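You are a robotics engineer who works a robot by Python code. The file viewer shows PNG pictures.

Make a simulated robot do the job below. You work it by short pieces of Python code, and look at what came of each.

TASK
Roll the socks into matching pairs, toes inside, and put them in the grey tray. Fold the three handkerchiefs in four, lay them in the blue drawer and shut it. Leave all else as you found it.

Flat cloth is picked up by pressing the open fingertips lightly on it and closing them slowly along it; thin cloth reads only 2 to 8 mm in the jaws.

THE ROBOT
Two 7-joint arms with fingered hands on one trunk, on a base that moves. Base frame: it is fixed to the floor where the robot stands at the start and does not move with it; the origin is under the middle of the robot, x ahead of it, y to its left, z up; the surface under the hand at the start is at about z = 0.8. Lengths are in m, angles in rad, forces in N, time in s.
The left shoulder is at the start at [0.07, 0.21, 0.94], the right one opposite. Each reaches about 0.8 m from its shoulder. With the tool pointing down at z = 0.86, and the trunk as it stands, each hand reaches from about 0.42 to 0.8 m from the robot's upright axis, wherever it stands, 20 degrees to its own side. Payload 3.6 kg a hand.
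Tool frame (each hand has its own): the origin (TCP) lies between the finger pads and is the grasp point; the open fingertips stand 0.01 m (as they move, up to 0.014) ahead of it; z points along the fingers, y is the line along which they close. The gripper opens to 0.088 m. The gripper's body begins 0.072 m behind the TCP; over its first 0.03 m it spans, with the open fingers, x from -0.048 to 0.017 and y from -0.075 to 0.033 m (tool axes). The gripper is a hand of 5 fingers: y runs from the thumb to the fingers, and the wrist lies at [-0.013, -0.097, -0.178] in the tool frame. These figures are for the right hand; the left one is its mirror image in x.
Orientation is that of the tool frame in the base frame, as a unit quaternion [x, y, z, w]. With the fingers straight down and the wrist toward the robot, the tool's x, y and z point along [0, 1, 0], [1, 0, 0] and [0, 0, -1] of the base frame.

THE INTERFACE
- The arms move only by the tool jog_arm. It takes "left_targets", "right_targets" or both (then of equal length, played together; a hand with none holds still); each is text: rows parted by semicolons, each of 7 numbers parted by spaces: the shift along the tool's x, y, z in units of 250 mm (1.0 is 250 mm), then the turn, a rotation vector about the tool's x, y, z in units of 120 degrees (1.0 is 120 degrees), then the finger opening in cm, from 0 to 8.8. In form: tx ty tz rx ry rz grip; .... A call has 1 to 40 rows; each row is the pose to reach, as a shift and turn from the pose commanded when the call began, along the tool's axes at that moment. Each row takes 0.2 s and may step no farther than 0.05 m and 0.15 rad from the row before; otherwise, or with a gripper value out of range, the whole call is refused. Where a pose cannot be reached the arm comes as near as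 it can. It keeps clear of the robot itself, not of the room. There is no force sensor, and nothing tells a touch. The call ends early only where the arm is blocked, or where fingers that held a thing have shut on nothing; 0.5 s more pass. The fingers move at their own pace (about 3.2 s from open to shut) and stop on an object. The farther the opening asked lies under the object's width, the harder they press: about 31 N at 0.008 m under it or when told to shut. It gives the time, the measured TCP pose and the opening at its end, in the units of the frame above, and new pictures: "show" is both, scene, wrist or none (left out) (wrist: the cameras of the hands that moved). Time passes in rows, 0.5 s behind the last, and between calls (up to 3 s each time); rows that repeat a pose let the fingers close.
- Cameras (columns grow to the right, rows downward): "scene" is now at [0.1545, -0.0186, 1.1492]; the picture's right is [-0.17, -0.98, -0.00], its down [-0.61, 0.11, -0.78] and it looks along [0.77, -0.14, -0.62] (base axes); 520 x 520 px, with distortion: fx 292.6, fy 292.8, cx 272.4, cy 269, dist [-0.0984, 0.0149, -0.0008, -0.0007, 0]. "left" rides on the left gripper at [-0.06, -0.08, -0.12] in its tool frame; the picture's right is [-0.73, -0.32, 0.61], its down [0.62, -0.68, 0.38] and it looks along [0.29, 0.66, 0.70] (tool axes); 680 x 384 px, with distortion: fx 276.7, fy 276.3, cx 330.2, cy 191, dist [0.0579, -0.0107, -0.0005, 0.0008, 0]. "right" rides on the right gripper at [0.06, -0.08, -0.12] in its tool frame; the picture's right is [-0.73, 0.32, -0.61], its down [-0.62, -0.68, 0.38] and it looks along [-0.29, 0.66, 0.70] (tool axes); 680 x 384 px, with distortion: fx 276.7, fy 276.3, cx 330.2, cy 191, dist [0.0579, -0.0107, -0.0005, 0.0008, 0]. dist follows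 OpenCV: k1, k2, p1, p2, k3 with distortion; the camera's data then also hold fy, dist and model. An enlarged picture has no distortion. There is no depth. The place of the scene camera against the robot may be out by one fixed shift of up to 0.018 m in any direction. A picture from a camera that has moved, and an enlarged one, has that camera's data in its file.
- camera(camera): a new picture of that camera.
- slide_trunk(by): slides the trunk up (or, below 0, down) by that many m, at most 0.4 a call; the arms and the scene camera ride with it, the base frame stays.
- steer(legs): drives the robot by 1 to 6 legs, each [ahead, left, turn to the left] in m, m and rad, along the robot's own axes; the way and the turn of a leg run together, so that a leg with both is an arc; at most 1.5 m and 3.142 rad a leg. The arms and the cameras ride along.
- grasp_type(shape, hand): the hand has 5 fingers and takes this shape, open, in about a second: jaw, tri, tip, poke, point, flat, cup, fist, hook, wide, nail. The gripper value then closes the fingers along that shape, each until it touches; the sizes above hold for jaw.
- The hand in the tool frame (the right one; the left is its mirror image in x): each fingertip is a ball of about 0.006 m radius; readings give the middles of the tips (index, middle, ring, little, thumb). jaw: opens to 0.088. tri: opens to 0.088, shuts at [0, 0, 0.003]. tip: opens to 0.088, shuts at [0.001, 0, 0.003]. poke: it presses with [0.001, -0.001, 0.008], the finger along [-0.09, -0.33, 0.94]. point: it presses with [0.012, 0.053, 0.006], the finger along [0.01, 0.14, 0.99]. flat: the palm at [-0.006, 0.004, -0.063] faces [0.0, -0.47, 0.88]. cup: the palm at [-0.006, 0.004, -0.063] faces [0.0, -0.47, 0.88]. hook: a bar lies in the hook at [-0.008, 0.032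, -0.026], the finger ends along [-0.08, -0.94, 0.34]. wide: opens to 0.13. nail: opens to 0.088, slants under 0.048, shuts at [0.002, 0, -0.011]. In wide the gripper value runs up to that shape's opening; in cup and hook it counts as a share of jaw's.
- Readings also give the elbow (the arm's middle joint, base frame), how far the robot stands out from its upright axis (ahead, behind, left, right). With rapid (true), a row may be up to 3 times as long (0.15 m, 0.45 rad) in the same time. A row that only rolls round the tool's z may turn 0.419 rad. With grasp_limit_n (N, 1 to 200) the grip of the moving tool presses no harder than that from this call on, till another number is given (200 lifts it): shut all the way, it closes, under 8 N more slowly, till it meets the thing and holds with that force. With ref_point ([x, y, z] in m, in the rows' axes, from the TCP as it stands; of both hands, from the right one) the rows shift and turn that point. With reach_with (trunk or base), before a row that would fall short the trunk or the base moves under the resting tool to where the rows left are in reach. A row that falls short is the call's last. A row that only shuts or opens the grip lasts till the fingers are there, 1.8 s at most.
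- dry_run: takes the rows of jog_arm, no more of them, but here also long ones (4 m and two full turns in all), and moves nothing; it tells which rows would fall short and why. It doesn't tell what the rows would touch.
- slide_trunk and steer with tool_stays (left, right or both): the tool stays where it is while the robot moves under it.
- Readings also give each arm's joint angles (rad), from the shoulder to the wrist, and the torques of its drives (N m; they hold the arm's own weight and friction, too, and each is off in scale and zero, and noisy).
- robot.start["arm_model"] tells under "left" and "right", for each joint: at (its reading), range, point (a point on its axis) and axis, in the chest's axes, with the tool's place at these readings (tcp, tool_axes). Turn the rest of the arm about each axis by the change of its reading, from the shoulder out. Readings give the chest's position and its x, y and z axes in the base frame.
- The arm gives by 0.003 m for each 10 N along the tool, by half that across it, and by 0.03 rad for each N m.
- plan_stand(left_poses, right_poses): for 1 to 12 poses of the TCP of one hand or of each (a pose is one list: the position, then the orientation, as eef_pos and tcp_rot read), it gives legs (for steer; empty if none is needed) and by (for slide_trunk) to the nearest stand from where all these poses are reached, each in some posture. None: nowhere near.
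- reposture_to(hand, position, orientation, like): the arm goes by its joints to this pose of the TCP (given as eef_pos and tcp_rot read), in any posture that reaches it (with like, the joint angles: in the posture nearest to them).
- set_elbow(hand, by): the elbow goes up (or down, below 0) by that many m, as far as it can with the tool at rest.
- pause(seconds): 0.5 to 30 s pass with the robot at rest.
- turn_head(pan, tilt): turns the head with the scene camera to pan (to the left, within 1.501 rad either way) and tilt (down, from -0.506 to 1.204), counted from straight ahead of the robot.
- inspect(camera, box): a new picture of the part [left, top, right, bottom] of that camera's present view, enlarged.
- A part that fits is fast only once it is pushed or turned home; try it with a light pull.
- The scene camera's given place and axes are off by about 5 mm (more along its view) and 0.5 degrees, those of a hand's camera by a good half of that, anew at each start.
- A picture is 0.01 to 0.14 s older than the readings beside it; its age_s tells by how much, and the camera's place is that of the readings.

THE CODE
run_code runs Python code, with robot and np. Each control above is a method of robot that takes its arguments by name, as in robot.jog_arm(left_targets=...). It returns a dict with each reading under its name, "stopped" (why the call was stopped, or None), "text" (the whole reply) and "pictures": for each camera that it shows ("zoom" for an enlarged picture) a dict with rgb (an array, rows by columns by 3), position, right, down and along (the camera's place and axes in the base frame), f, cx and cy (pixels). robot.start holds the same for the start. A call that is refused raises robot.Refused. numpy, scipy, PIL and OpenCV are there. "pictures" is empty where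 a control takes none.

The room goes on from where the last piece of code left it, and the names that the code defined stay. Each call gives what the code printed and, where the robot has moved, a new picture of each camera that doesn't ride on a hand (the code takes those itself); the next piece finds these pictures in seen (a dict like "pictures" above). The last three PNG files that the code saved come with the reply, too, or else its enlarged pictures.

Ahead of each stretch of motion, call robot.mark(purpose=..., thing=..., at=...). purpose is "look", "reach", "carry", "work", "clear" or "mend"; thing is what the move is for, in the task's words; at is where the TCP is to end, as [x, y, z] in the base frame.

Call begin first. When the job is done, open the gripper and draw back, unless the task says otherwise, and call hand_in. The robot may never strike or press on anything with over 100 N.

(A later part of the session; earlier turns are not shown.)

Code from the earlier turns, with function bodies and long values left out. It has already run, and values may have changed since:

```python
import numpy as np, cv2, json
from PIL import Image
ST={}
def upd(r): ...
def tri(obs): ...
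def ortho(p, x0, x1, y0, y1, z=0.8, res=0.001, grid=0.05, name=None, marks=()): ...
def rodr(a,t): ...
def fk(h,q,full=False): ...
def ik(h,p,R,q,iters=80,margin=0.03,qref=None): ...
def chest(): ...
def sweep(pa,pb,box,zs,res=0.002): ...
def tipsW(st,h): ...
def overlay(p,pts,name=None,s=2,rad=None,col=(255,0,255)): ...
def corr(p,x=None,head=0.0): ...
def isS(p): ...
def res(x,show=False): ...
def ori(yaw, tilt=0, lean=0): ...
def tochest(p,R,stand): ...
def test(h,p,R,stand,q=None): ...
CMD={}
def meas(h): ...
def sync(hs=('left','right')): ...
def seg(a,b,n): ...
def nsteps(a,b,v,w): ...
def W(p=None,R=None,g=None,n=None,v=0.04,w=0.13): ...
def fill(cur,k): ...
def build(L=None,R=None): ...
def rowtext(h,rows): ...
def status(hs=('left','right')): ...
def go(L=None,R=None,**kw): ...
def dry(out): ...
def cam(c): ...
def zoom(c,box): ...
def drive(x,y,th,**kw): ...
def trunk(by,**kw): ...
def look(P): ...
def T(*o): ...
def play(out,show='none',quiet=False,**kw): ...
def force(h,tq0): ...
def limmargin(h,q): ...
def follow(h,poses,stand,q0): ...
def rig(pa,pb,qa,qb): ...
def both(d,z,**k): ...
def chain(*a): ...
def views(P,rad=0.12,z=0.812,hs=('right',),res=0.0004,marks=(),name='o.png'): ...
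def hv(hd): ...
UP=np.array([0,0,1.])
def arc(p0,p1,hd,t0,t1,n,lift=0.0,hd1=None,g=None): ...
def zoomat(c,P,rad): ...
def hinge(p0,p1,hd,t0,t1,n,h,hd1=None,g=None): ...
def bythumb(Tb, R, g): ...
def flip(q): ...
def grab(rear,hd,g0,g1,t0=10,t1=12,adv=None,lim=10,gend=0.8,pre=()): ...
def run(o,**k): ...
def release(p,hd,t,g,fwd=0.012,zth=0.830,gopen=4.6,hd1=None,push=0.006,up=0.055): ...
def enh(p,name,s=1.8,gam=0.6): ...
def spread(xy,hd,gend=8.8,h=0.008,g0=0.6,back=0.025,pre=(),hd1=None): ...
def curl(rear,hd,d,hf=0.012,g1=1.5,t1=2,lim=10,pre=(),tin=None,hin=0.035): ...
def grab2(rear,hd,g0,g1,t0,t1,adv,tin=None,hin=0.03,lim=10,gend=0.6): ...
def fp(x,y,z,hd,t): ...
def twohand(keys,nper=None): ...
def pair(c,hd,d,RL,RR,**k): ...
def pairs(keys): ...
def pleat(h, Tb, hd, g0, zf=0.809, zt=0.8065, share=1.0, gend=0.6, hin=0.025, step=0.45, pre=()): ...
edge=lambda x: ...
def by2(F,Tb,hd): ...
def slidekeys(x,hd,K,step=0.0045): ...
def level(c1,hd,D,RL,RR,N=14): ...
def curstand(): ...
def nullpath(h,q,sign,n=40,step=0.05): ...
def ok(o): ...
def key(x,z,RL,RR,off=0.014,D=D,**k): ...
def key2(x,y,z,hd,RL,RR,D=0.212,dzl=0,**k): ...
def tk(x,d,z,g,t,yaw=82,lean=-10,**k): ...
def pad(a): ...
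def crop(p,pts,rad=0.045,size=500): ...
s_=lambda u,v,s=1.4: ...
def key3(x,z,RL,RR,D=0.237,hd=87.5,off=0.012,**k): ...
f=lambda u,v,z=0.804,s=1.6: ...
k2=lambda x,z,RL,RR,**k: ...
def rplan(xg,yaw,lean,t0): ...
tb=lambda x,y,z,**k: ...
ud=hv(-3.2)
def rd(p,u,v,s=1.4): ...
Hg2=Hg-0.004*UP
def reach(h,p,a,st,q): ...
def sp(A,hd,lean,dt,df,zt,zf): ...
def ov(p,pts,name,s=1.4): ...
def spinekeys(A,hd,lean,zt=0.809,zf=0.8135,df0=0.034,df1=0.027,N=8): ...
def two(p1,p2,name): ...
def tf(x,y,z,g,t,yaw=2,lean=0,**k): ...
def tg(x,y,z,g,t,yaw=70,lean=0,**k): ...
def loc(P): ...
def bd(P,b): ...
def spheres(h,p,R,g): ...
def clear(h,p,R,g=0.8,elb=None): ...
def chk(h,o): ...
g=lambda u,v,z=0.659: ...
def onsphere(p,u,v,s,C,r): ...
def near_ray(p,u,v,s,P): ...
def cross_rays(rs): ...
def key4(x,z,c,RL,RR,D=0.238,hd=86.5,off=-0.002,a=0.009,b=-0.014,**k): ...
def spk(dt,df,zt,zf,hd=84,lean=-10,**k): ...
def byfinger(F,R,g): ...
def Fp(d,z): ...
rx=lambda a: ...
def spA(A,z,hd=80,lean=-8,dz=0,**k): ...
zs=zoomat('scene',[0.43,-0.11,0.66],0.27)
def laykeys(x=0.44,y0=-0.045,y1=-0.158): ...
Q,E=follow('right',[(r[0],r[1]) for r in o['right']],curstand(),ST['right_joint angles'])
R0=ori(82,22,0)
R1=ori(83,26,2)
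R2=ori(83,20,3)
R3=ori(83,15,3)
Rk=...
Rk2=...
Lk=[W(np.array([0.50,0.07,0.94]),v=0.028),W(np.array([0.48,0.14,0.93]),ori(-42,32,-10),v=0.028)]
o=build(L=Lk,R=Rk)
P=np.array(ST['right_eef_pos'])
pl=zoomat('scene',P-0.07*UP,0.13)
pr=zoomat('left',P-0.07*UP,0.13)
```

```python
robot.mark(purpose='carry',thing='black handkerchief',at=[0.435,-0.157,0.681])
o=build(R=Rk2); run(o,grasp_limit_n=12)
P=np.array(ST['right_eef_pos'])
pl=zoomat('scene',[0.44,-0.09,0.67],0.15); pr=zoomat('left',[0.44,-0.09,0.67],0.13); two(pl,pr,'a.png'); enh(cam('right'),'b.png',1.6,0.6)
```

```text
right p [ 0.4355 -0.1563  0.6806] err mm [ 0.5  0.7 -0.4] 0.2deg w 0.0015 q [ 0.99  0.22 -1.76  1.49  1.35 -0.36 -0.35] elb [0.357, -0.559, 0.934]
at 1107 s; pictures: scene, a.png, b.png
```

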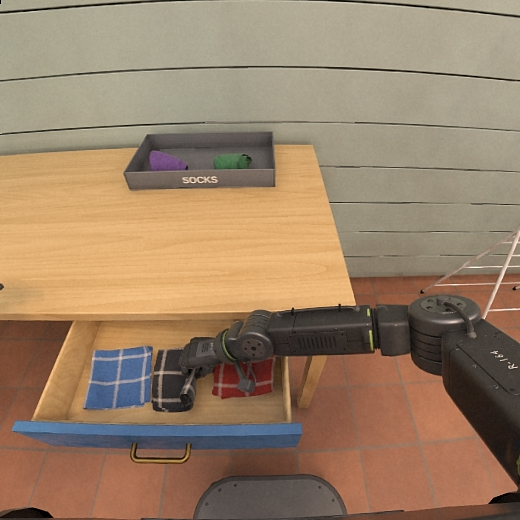

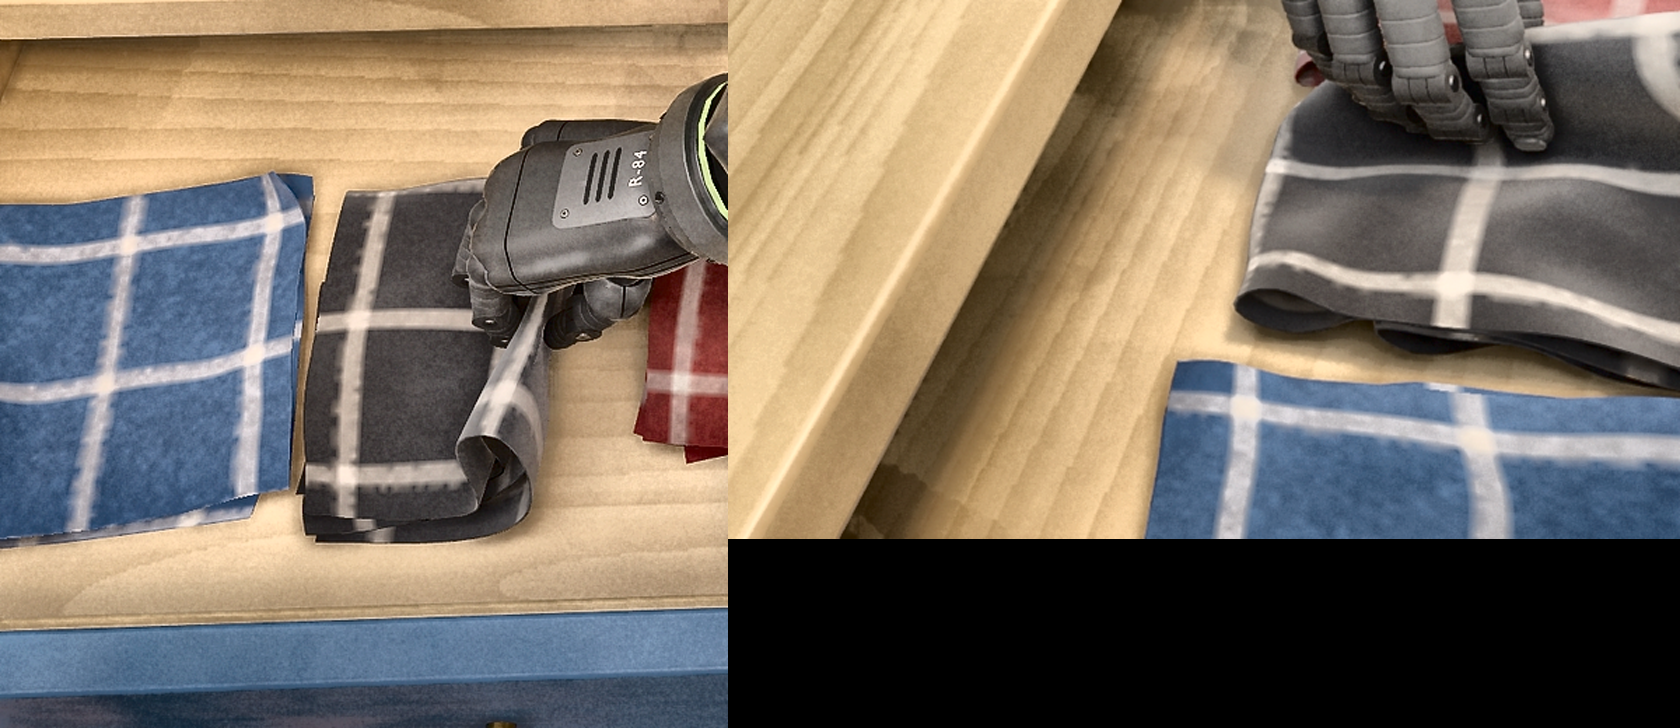

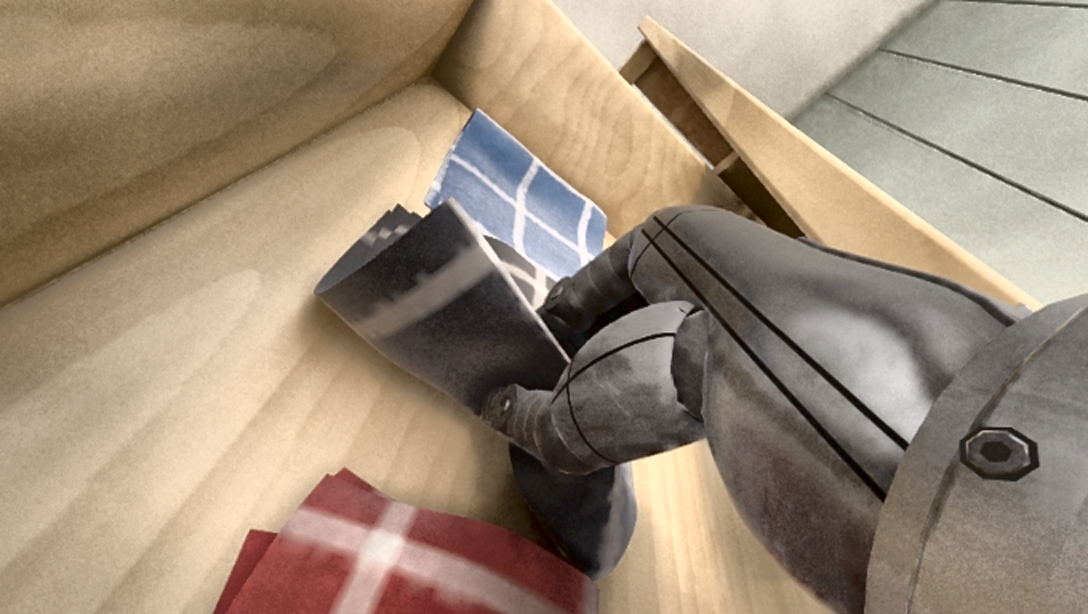

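```python
R4=ori(83,10,2)
robot.mark(purpose='clear',thing='black handkerchief',at=[0.425,-0.20,0.80])
ks=[W(byfinger([0.435,-0.154,0.682],R3,2.0),R3,2.0,n=4),W(byfinger([0.434,-0.160,0.684],R4,4.2),R4,4.2,n=4),W(byfinger([0.433,-0.172,0.688],R4,4.4),R4,4.2,v=0.005),W(byfinger([0.43,-0.178,0.72],R4,4.4),R4,v=0.012),W(np.array([0.425,-0.215,0.80]),ori(80,12,-2),v=0.025),W(np.array([0.43,-0.33,0.90]),ori(65,18,-8),v=0.035),W(np.array([0.46,-0.46,0.93]),ori(45,25,-10),v=0.035)]
o=build(R=ks); chk('right',o); run(o,grasp_limit_n=12)
zs=zoomat('scene',[0.44,-0.12,0.66],0.25); ortho(zs,0.30,0.62,-0.38,0.16,z=0.662,res=0.0005,name='c.png')
pl=zoomat('scene',[0.44,-0.12,0.67],0.11); pr=zoomat('left',[0.44,-0.12,0.67],0.11); two(pl,pr,'a.png')
```

```text
ik 9 qend [ 0.98  1.35 -1.2   2.48  0.67 -0.6   0.6 ] clear [((24, 'wrist', 'table'), 0), ((25, 'wrist', 'table'), 1)]
right p [ 0.4631 -0.4592  0.9297] err mm [ 3.1  0.8 -0.3] 0.5deg w 0.0407 q [ 1.03  1.37 -1.24  2.51  0.64 -0.59  0.64] elb [0.168, -0.803, 1.068]
at 1113 s; pictures: scene, c.png, a.png
```

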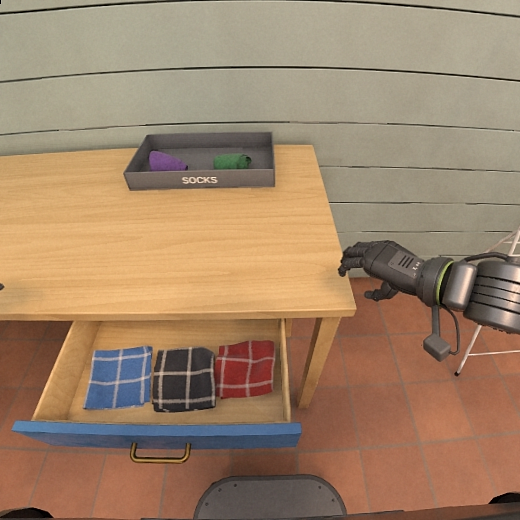

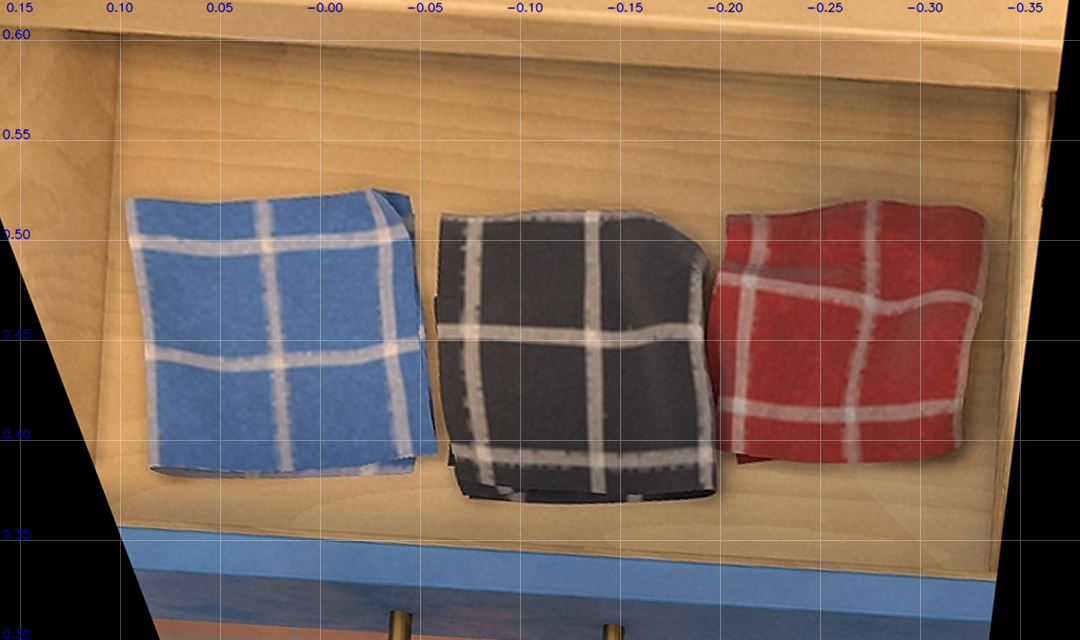

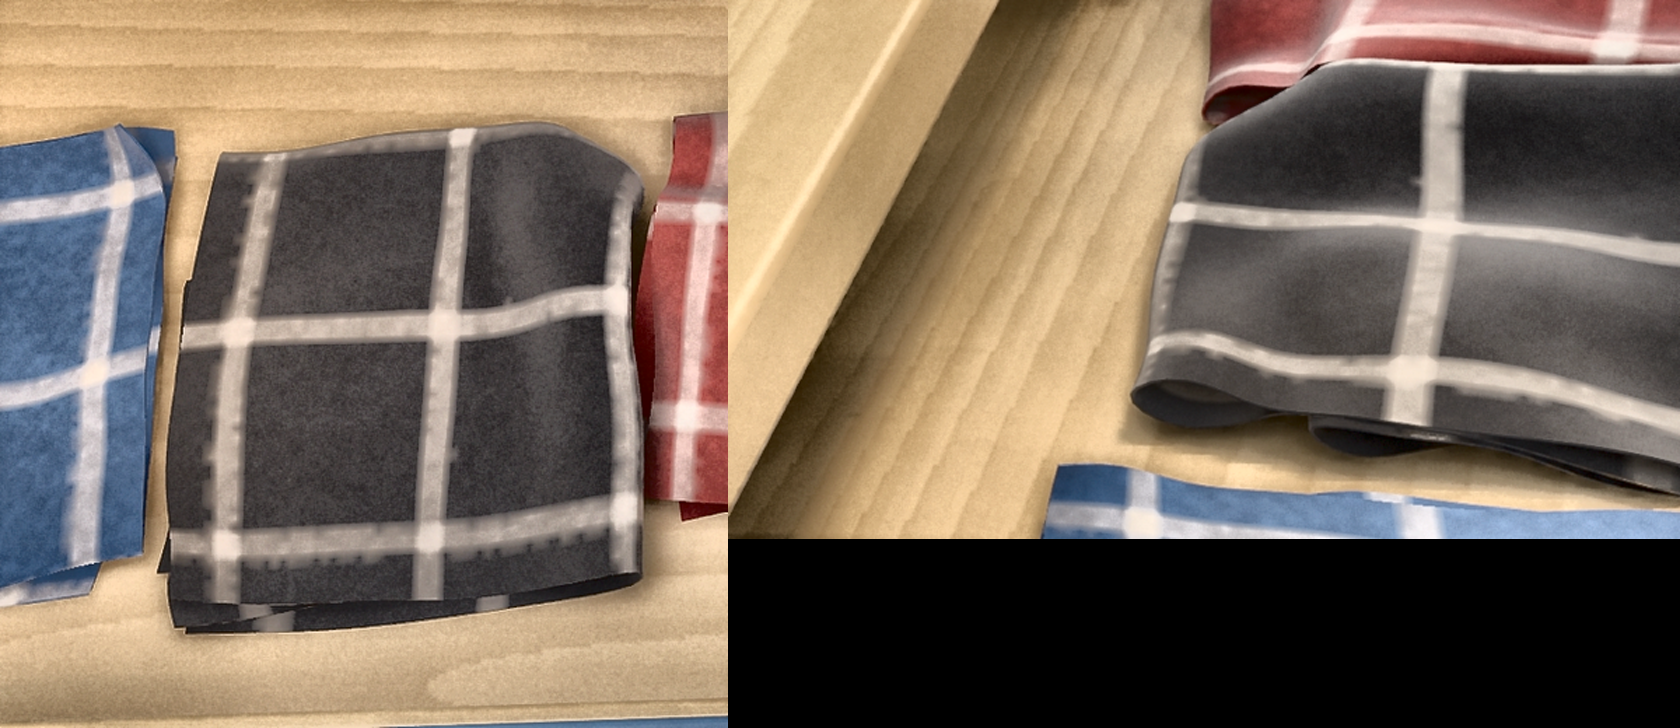

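```python
a=zoomat('left',[0.475,-0.065,0.665],0.04); b=zoomat('scene',[0.47,-0.07,0.665],0.055)
enh(a,'a.png',1.8,0.45); enh(b,'b.png',1.6,0.45)
c=zoomat('left',[0.47,-0.22,0.665],0.06); d=zoomat('scene',[0.455,-0.26,0.665],0.085); two(c,d,'c.png')
```

```text
at 1113 s; pictures: a.png, b.png, c.png
```

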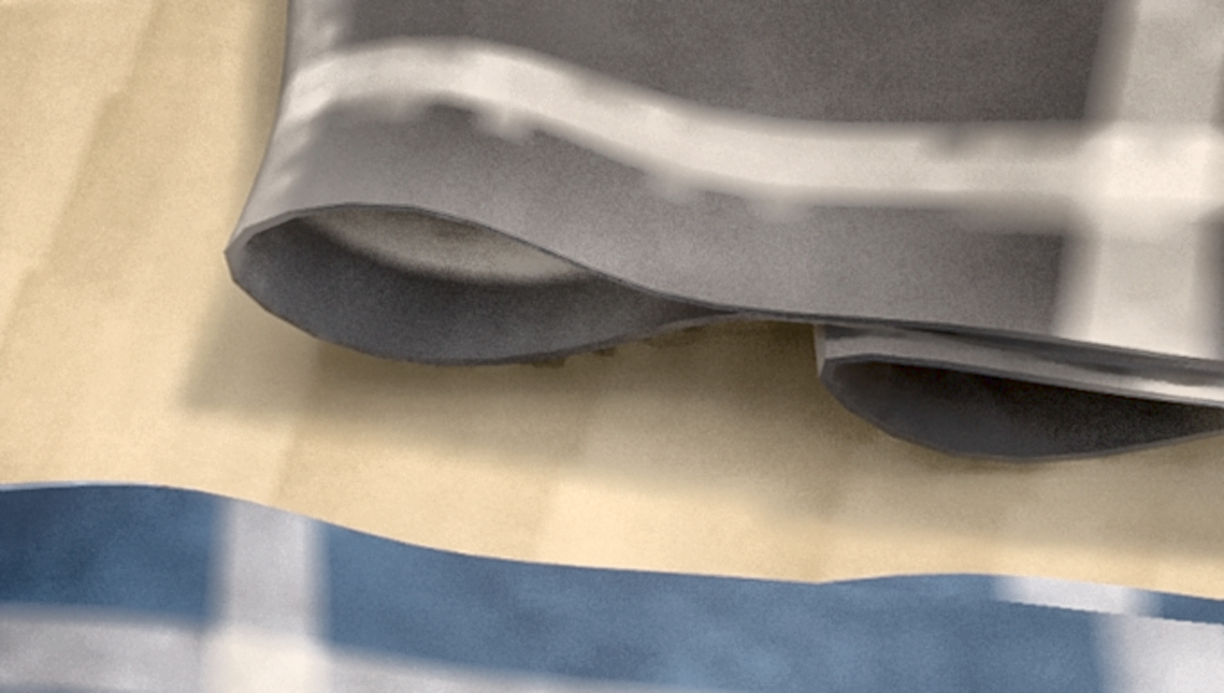

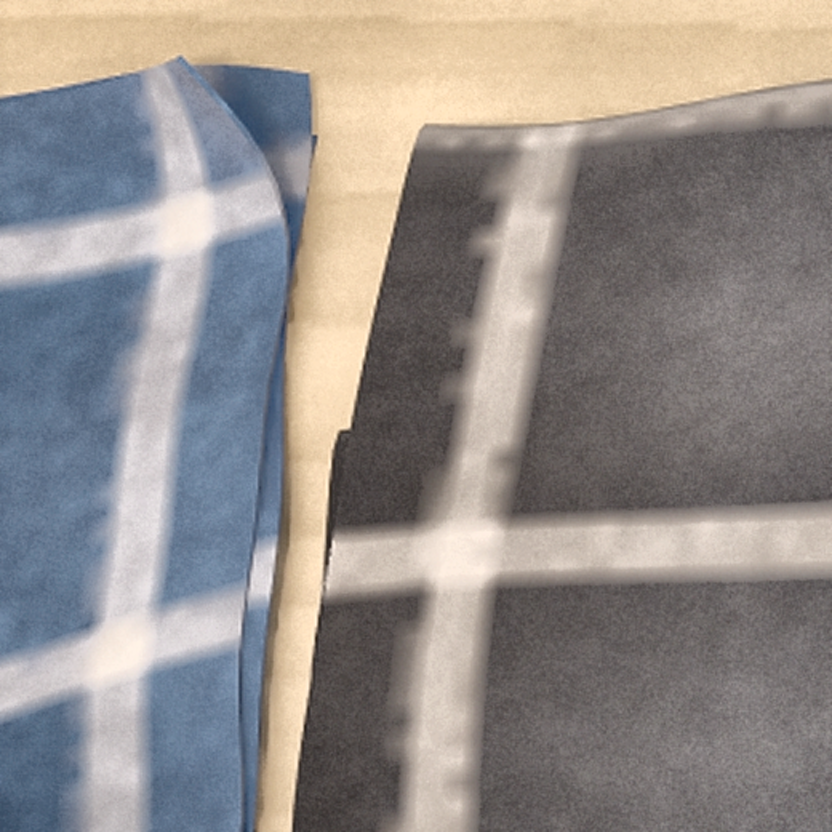

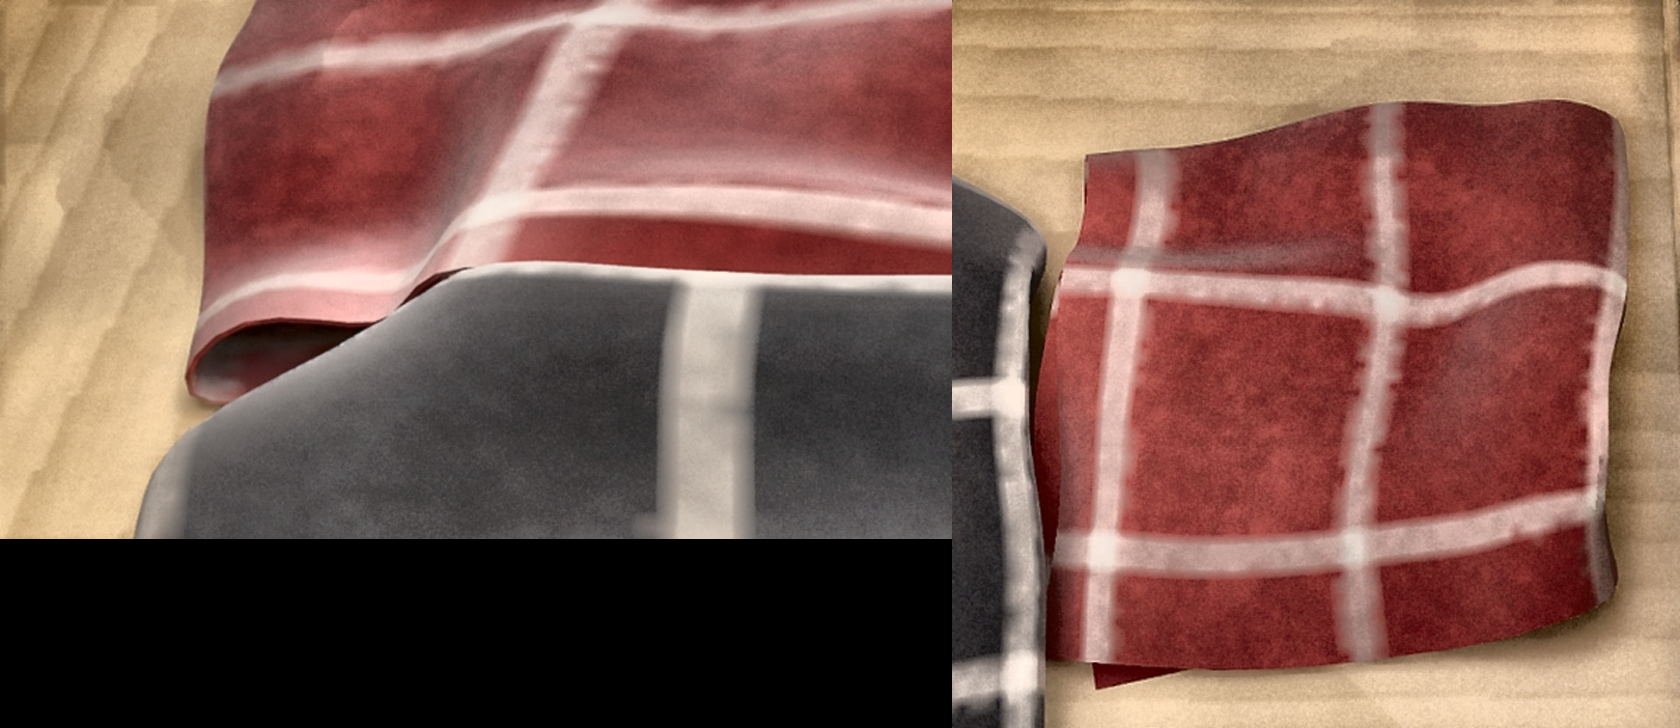

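```python
robot.mark(purpose='reach',thing='blue drawer',at=(Hg2-0.233*ud).tolist())
drive(-0.203,-0.264,-0.057)
upd(robot.grasp_type(shape='jaw',hand='left')); CMD['left'][2]=8.8; status()
zs=zoomat('scene',[0.273,-0.108,0.698],0.1); zl=zoomat('left',[0.273,-0.108,0.698],0.12); two(zs,zl,'a.png')
print(Hg2,ud)
```

```text
stand [-0.2073, -0.264, -0.052] None
left p [0.2183 0.173  0.9294] err mm [-2.3  0.1  0.8] 0.0deg w 0.0851 q [-0.48  1.04  0.76  1.63  2.21 -1.25 -1.03] elb [-0.156, 0.22, 0.974]
right p [ 0.2105 -0.4264  0.9294] err mm [-2.3  0.   1. ] 0.1deg w 0.0407 q [ 1.02  1.37 -1.24  2.51  0.62 -0.61  0.66] elb [-0.078, -0.775, 1.067]
[ 0.5092 -0.1282  0.6925] [ 0.9984 -0.0558  0.    ]
at 1116 s; pictures: scene, a.png
```

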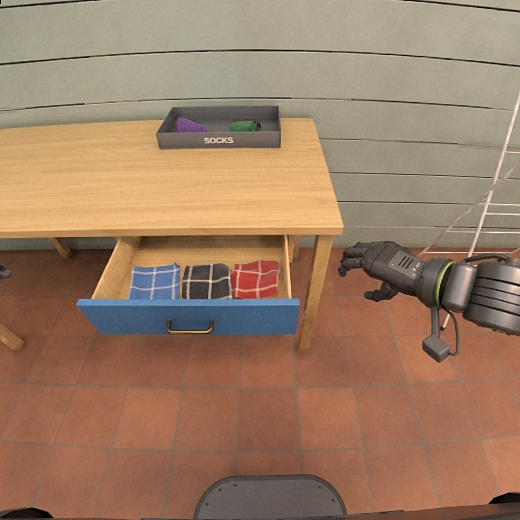

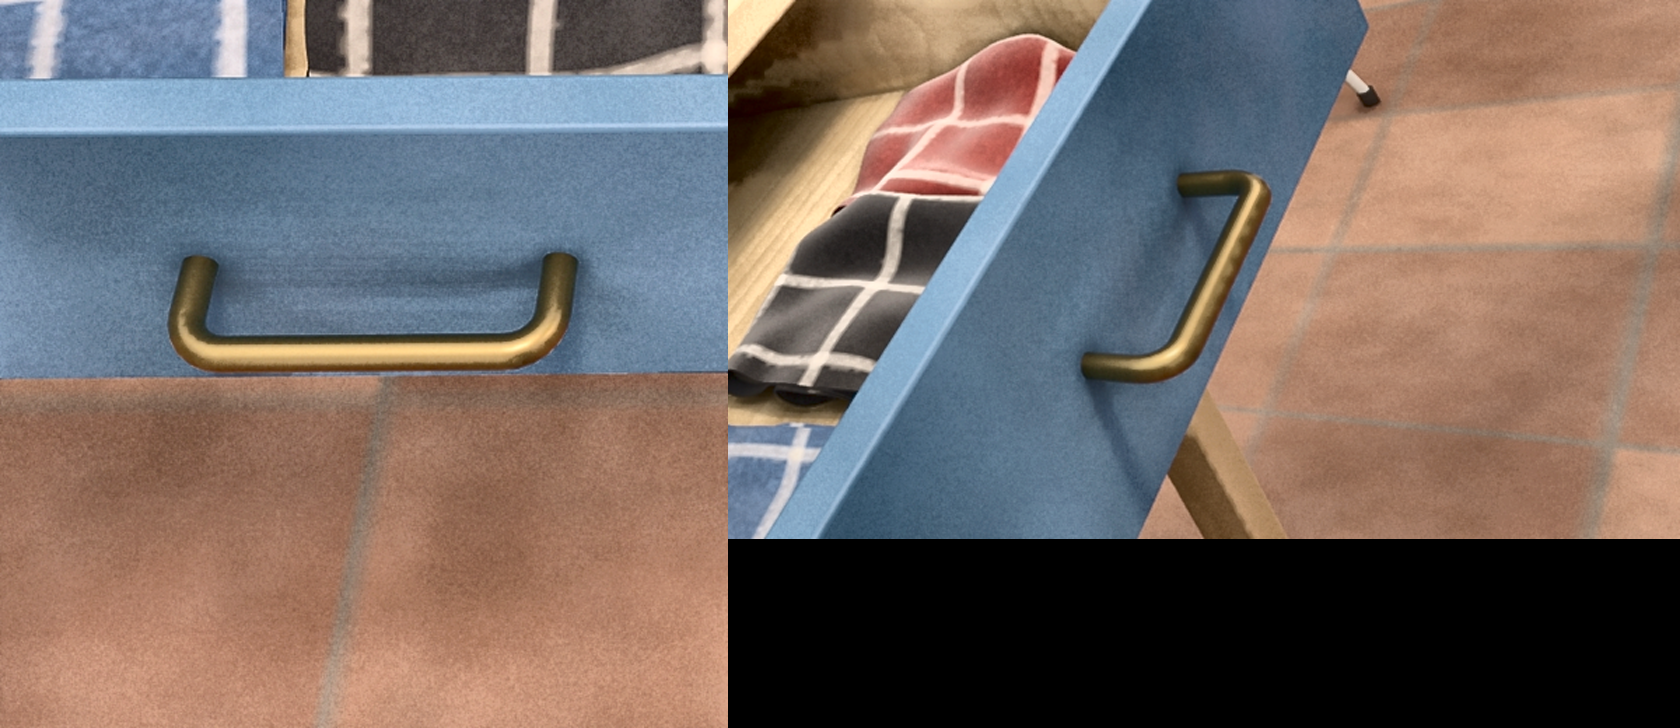

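```python
a=T((zs,200,264,1.4),(zl,1087-728,365,1.4)); b=T((zs,560,262,1.4),(zl,1182-728,183,1.4))
c=T((zs,195,347,1.4),(zl,1175-728,362,1.4)); d=T((zs,548,345,1.4),(zl,1256-728,188,1.4))
print((a+b)/2,(c+d)/2, Hg2-0.233*ud)
Rh=ori(-4,47,0); Ho=Hg2-0.233*ud
ks=[W(np.array([0.20,0.03,0.85]),ori(-25,40,-5),g=5.5,v=0.035),W(Ho-0.075*Rh[:,2]+[0,0.02,0],Rh,g=3.2,v=0.03),W(Ho-0.035*Rh[:,2],Rh,g=2.8,v=0.015),W(Ho,v=0.01),W(Hg2,v=0.02)]
o=build(L=ks); Q,E=follow('left',[(r[0],r[1]) for r in o['left']],curstand(),ST['left_joint angles']); print(np.round(Q[::4],2),E.max())
print(robot.dry_run(left_targets=rowtext('left',o['left'][:40]))['text'][:500])
```

```text
[ 0.3028 -0.0573  0.7008] [2.7 2.7]
[ 0.2957 -0.1573  0.7023] [2.3 2.3]
[ 0.2755 -0.0602  0.701 ] [3.6 3.6]
[ 0.2714 -0.1549  0.6986] [2.9 2.9]
[ 0.2993 -0.1073  0.7016] [ 0.2734 -0.1075  0.6998] [ 0.2766 -0.1151  0.6925]
[[-0.52  0.96  0.75  1.77  2.13 -1.1  -0.99]
 [-0.7   0.66  0.51  2.23  1.67 -0.51 -0.81]
 [-0.57  0.19  0.15  2.23  0.82 -0.29 -0.57]
 [-0.49 -0.06  0.01  2.02  0.64 -0.08 -0.7 ]
 [-0.39 -0.05 -0.02  1.86  0.64 -0.02 -0.7 ]
 [-0.21 -0.05 -0.02  1.68  0.65 -0.01 -0.7 ]
 [ 0.04 -0.05 -0.01  1.43  0.65 -0.01 -0.7 ]
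 [ 0.33  0.01 -0.09  1.06  0.69  0.1  -0.64]] 6.550227764801335e-07
every row is in reach
left fingertips at the last pose, as now bent (base frame): [[0.541, -0.135, 0.726], [0.542, -0.121, 0.725], [0.539, -0.106, 0.723], [0.528, -0.092, 0.731], [0.474, -0.125, 0.656]]
at 1116 s; pictures: scene
```

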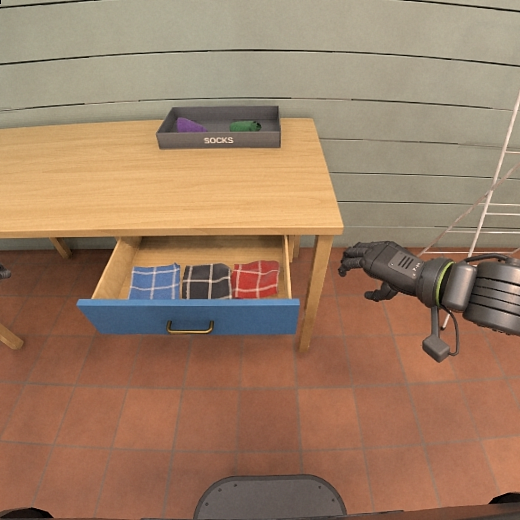

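```python
Ho=np.array([0.2752,-0.115,0.6945])
robot.mark(purpose='reach',thing='blue drawer',at=Ho.tolist())
ks=[W(np.array([0.20,0.03,0.85]),ori(-25,40,-5),g=5.5,v=0.035),W(Ho-0.075*Rh[:,2]+[0,0.02,0],Rh,g=3.2,v=0.03),W(Ho-0.035*Rh[:,2],Rh,g=2.6,v=0.015),W(Ho,v=0.01),W(g=0,n=1),W(n=2)]
o=build(L=ks); run(o,grasp_limit_n=35); print(tipsW(ST,'left'))
zs=zoomat('scene',Ho,0.1); zl=zoomat('left',Ho,0.06); two(zs,zl,'a.png')
```

```text
left p [ 0.2749 -0.1158  0.6924] err mm [-0.3 -0.8 -2.1] 0.5deg w 0.0019 q [-0.36 -0.03 -0.04  1.81  0.66  0.02 -0.71] elb [-0.206, -0.063, 0.808]
[[ 0.2811 -0.1202  0.6958]
 [ 0.2787 -0.1072  0.6937]
 [ 0.2825 -0.0936  0.6988]
 [ 0.2781 -0.0803  0.7071]
 [ 0.2746 -0.1165  0.692 ]]
at 1122 s; pictures: scene, a.png
```

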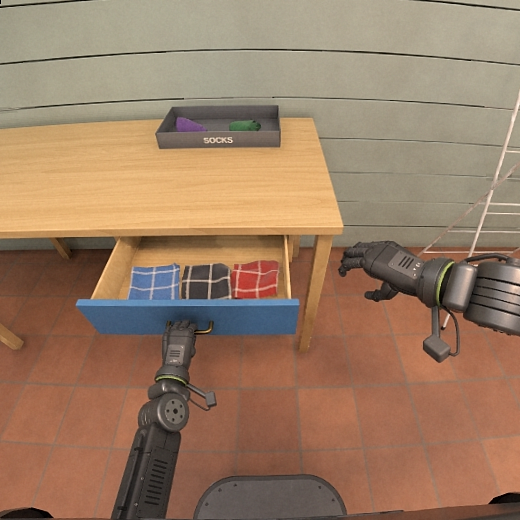

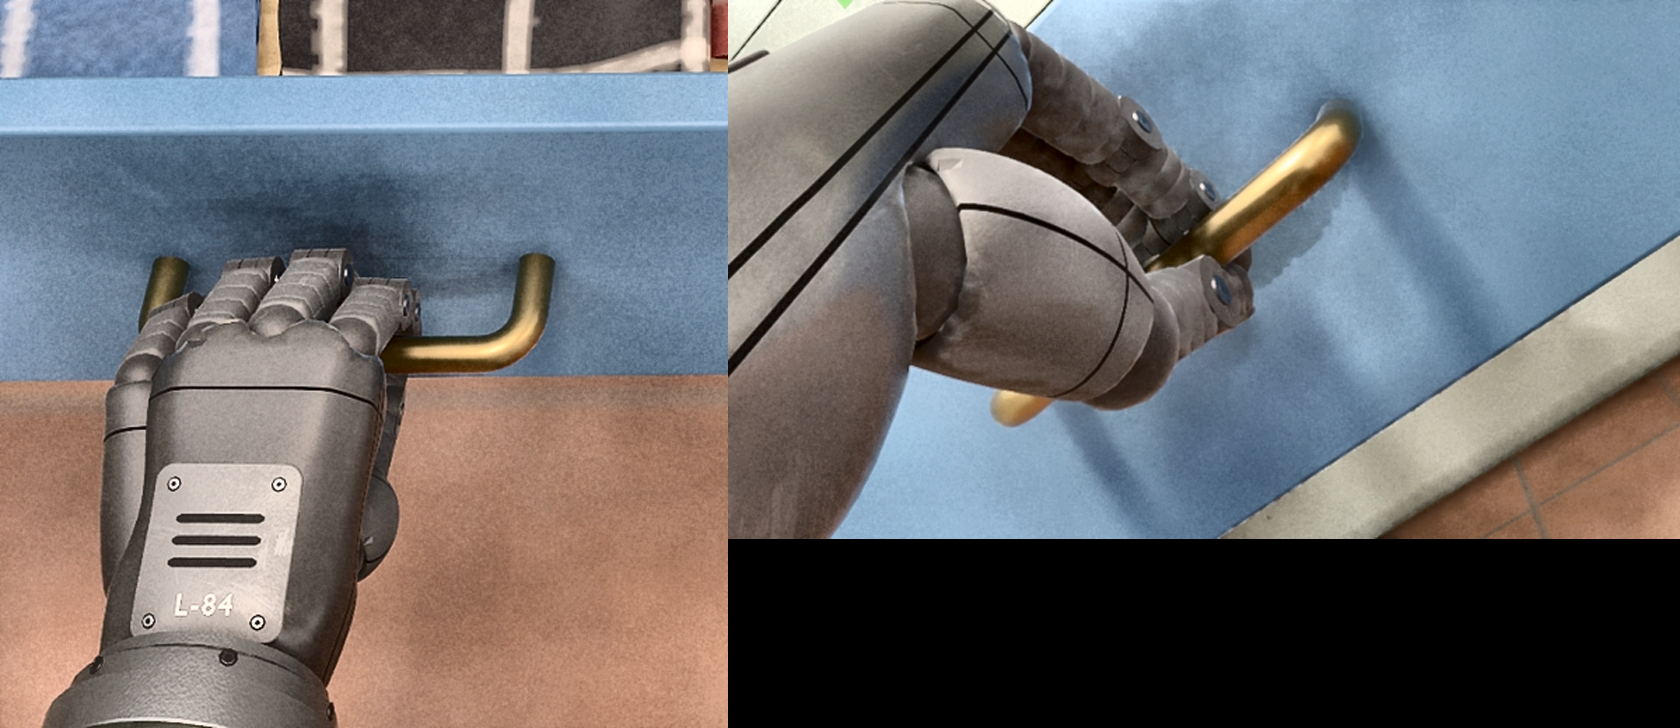

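```python
Hs=Ho+0.231*ud
robot.mark(purpose='work',thing='blue drawer',at=Hs.tolist())
ks=[W(Ho+0.012*ud,v=0.006),W(Ho+0.205*ud,v=0.015),W(Hs,v=0.006),W(n=1)]
o=build(L=ks); run(o,grasp_limit_n=35); print(tipsW(ST,'left'))
zs=zoomat('scene',[0.52,-0.12,0.72],0.3); zl=cam('left'); two(zs,zl,'a.png'); enh(cam('right'),'b.png',1.6,0.7)
```

```text
left p [ 0.4983 -0.1295  0.69  ] err mm [-7.5 -1.6 -4.5] 0.4deg w 0.0007 q [ 0.43  0.02 -0.15  0.92  0.66  0.15 -0.56] elb [0.029, -0.061, 0.838]
[[ 0.5003 -0.1354  0.6904]
 [ 0.4996 -0.1198  0.6902]
 [ 0.4969 -0.1066  0.6905]
 [ 0.4973 -0.0933  0.7008]
 [ 0.4976 -0.1294  0.6893]]
at 1127 s; pictures: scene, a.png, b.png
```

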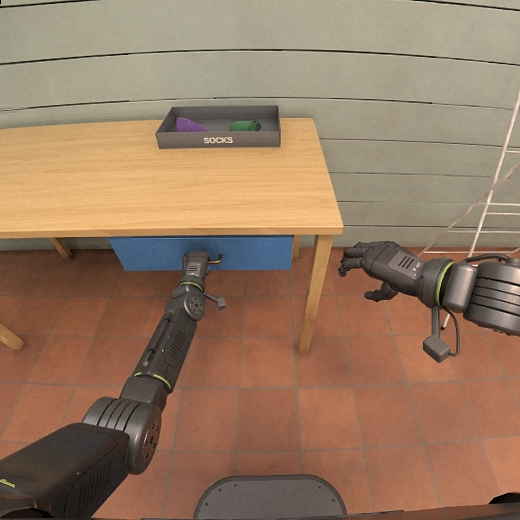

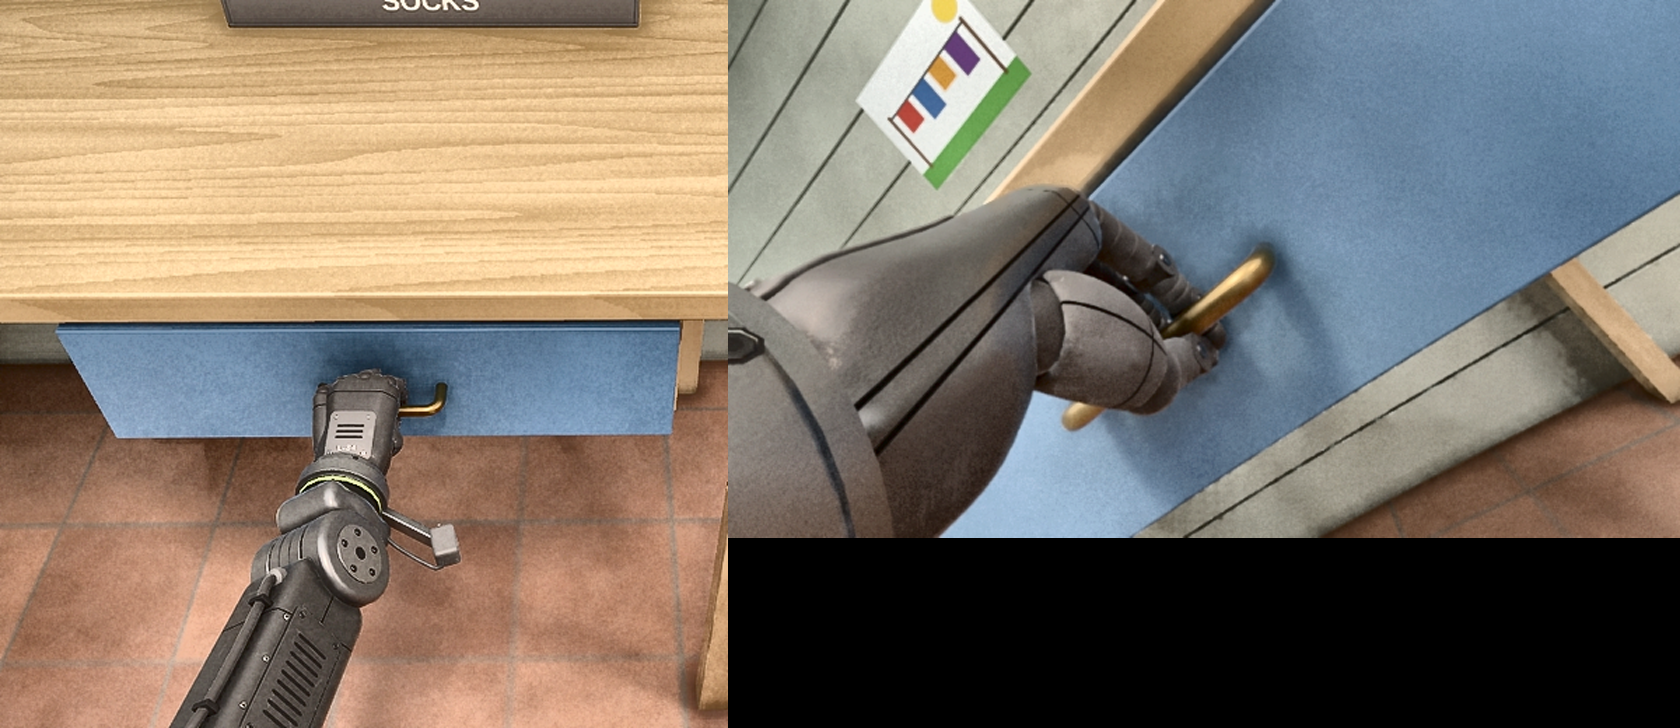

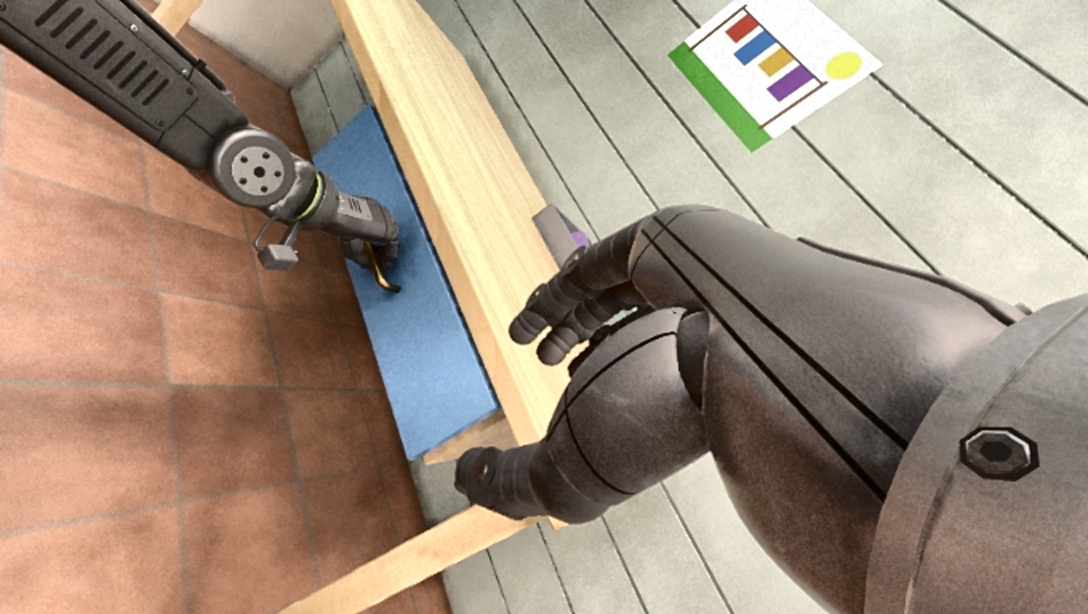

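```python
robot.mark(purpose='work',thing='blue drawer',at=(Hs+0.014*ud).tolist())
x0=np.array(ST['left_eef_pos'])@ud
for step in (0.009,0.004,0.004,0.004):
    run(build(L=[W(CMD['left'][0]+step*ud,v=0.004)]),grasp_limit_n=35)
    x1=np.array(ST['left_eef_pos'])@ud; lag=CMD['left'][0]@ud-x1
    print('advance mm',round((x1-x0)*1000,1),'lag',round(lag*1000,1)); 
    if x1-x0<0.45*step or lag>0.0115: break
    x0=x1
zs=zoomat('scene',[0.52,-0.12,0.72],0.3); zr=zoomat('right',[0.52,-0.34,0.70],0.1); two(zs,zr,'a.png')
```

```text
left p [ 0.508  -0.1299  0.69  ] err mm [-6.8 -1.5 -4.5] 0.3deg w 0.0007 q [ 0.48  0.03 -0.18  0.84  0.67  0.18 -0.53] elb [0.041, -0.06, 0.846]
advance mm 9.7 lag 6.7
left p [ 0.5114 -0.1301  0.69  ] err mm [-7.4 -1.5 -4.5] 0.3deg w 0.0007 q [ 0.49  0.04 -0.2   0.82  0.67  0.2  -0.52] elb [0.046, -0.059, 0.849]
advance mm 3.4 lag 7.3
left p [ 0.5141 -0.1302  0.6899] err mm [-8.7 -1.4 -4.6] 0.3deg w 0.0007 q [ 0.51  0.04 -0.22  0.78  0.67  0.21 -0.5 ] elb [0.051, -0.059, 0.852]
advance mm 2.7 lag 8.6
left p [ 0.5191 -0.1296  0.6876] err mm [-7.7 -0.5 -6.9] 0.2deg w 0.0007 q [ 0.54  0.04 -0.24  0.74  0.67  0.24 -0.48] elb [0.058, -0.059, 0.857]
advance mm 5.0 lag 7.7
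at 1130 s; pictures: scene, a.png
```

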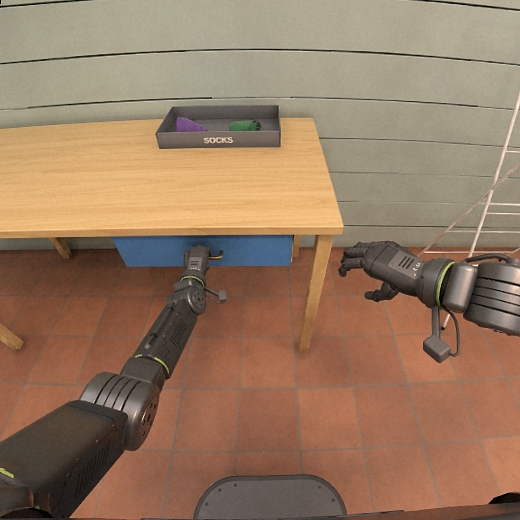

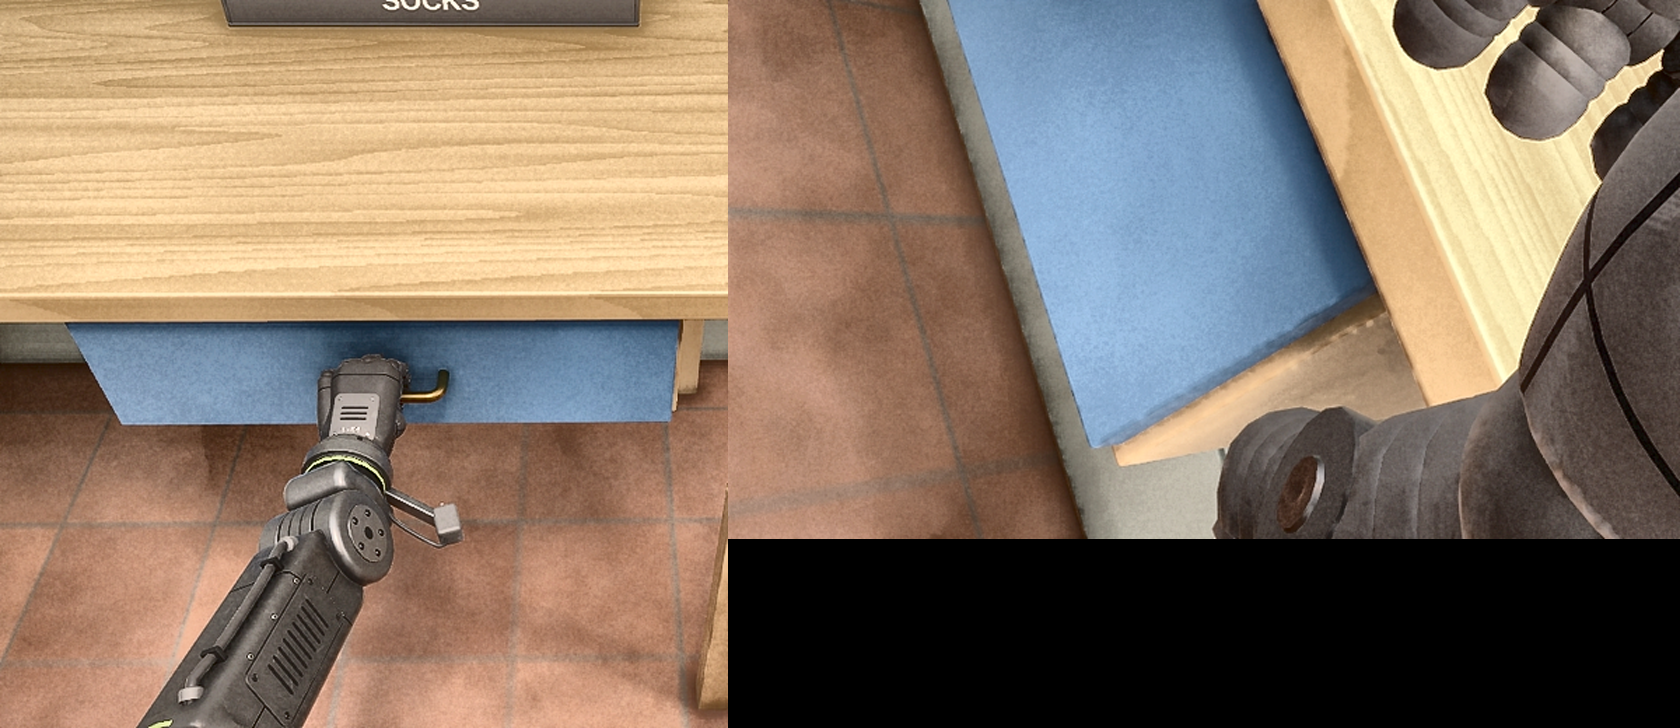

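```python
p0_=robot.start['pictures']['scene']
try: p0c=corr(p0_,head=0.0)
except Exception as e: print(e); p0c=p0_
zs=zoomat('scene',[0.52,-0.2,0.70],0.17); zr=zoomat('right',[0.52,-0.2,0.70],0.15); zl=zoomat('left',[0.515,-0.15,0.70],0.07)
two(zs,zr,'a.png'); enh(zl,'b.png',1.4,0.7)
Hb=np.array([0.506,-0.121,0.698])
side=hv(86.8)
pts=np.array([Hb+0.047*side,Hb-0.047*side,Hb-0.05*side+0.026*ud])
overlay(zl,pts,'b.png',s=1.4,rad=0.005)
Image.fromarray(cv2.resize(np.array(p0_['rgb']).astype(np.uint8),None,fx=1.5,fy=1.5)).save('c.png')
```

```text
at 1130 s; pictures: a.png, b.png, c.png
```

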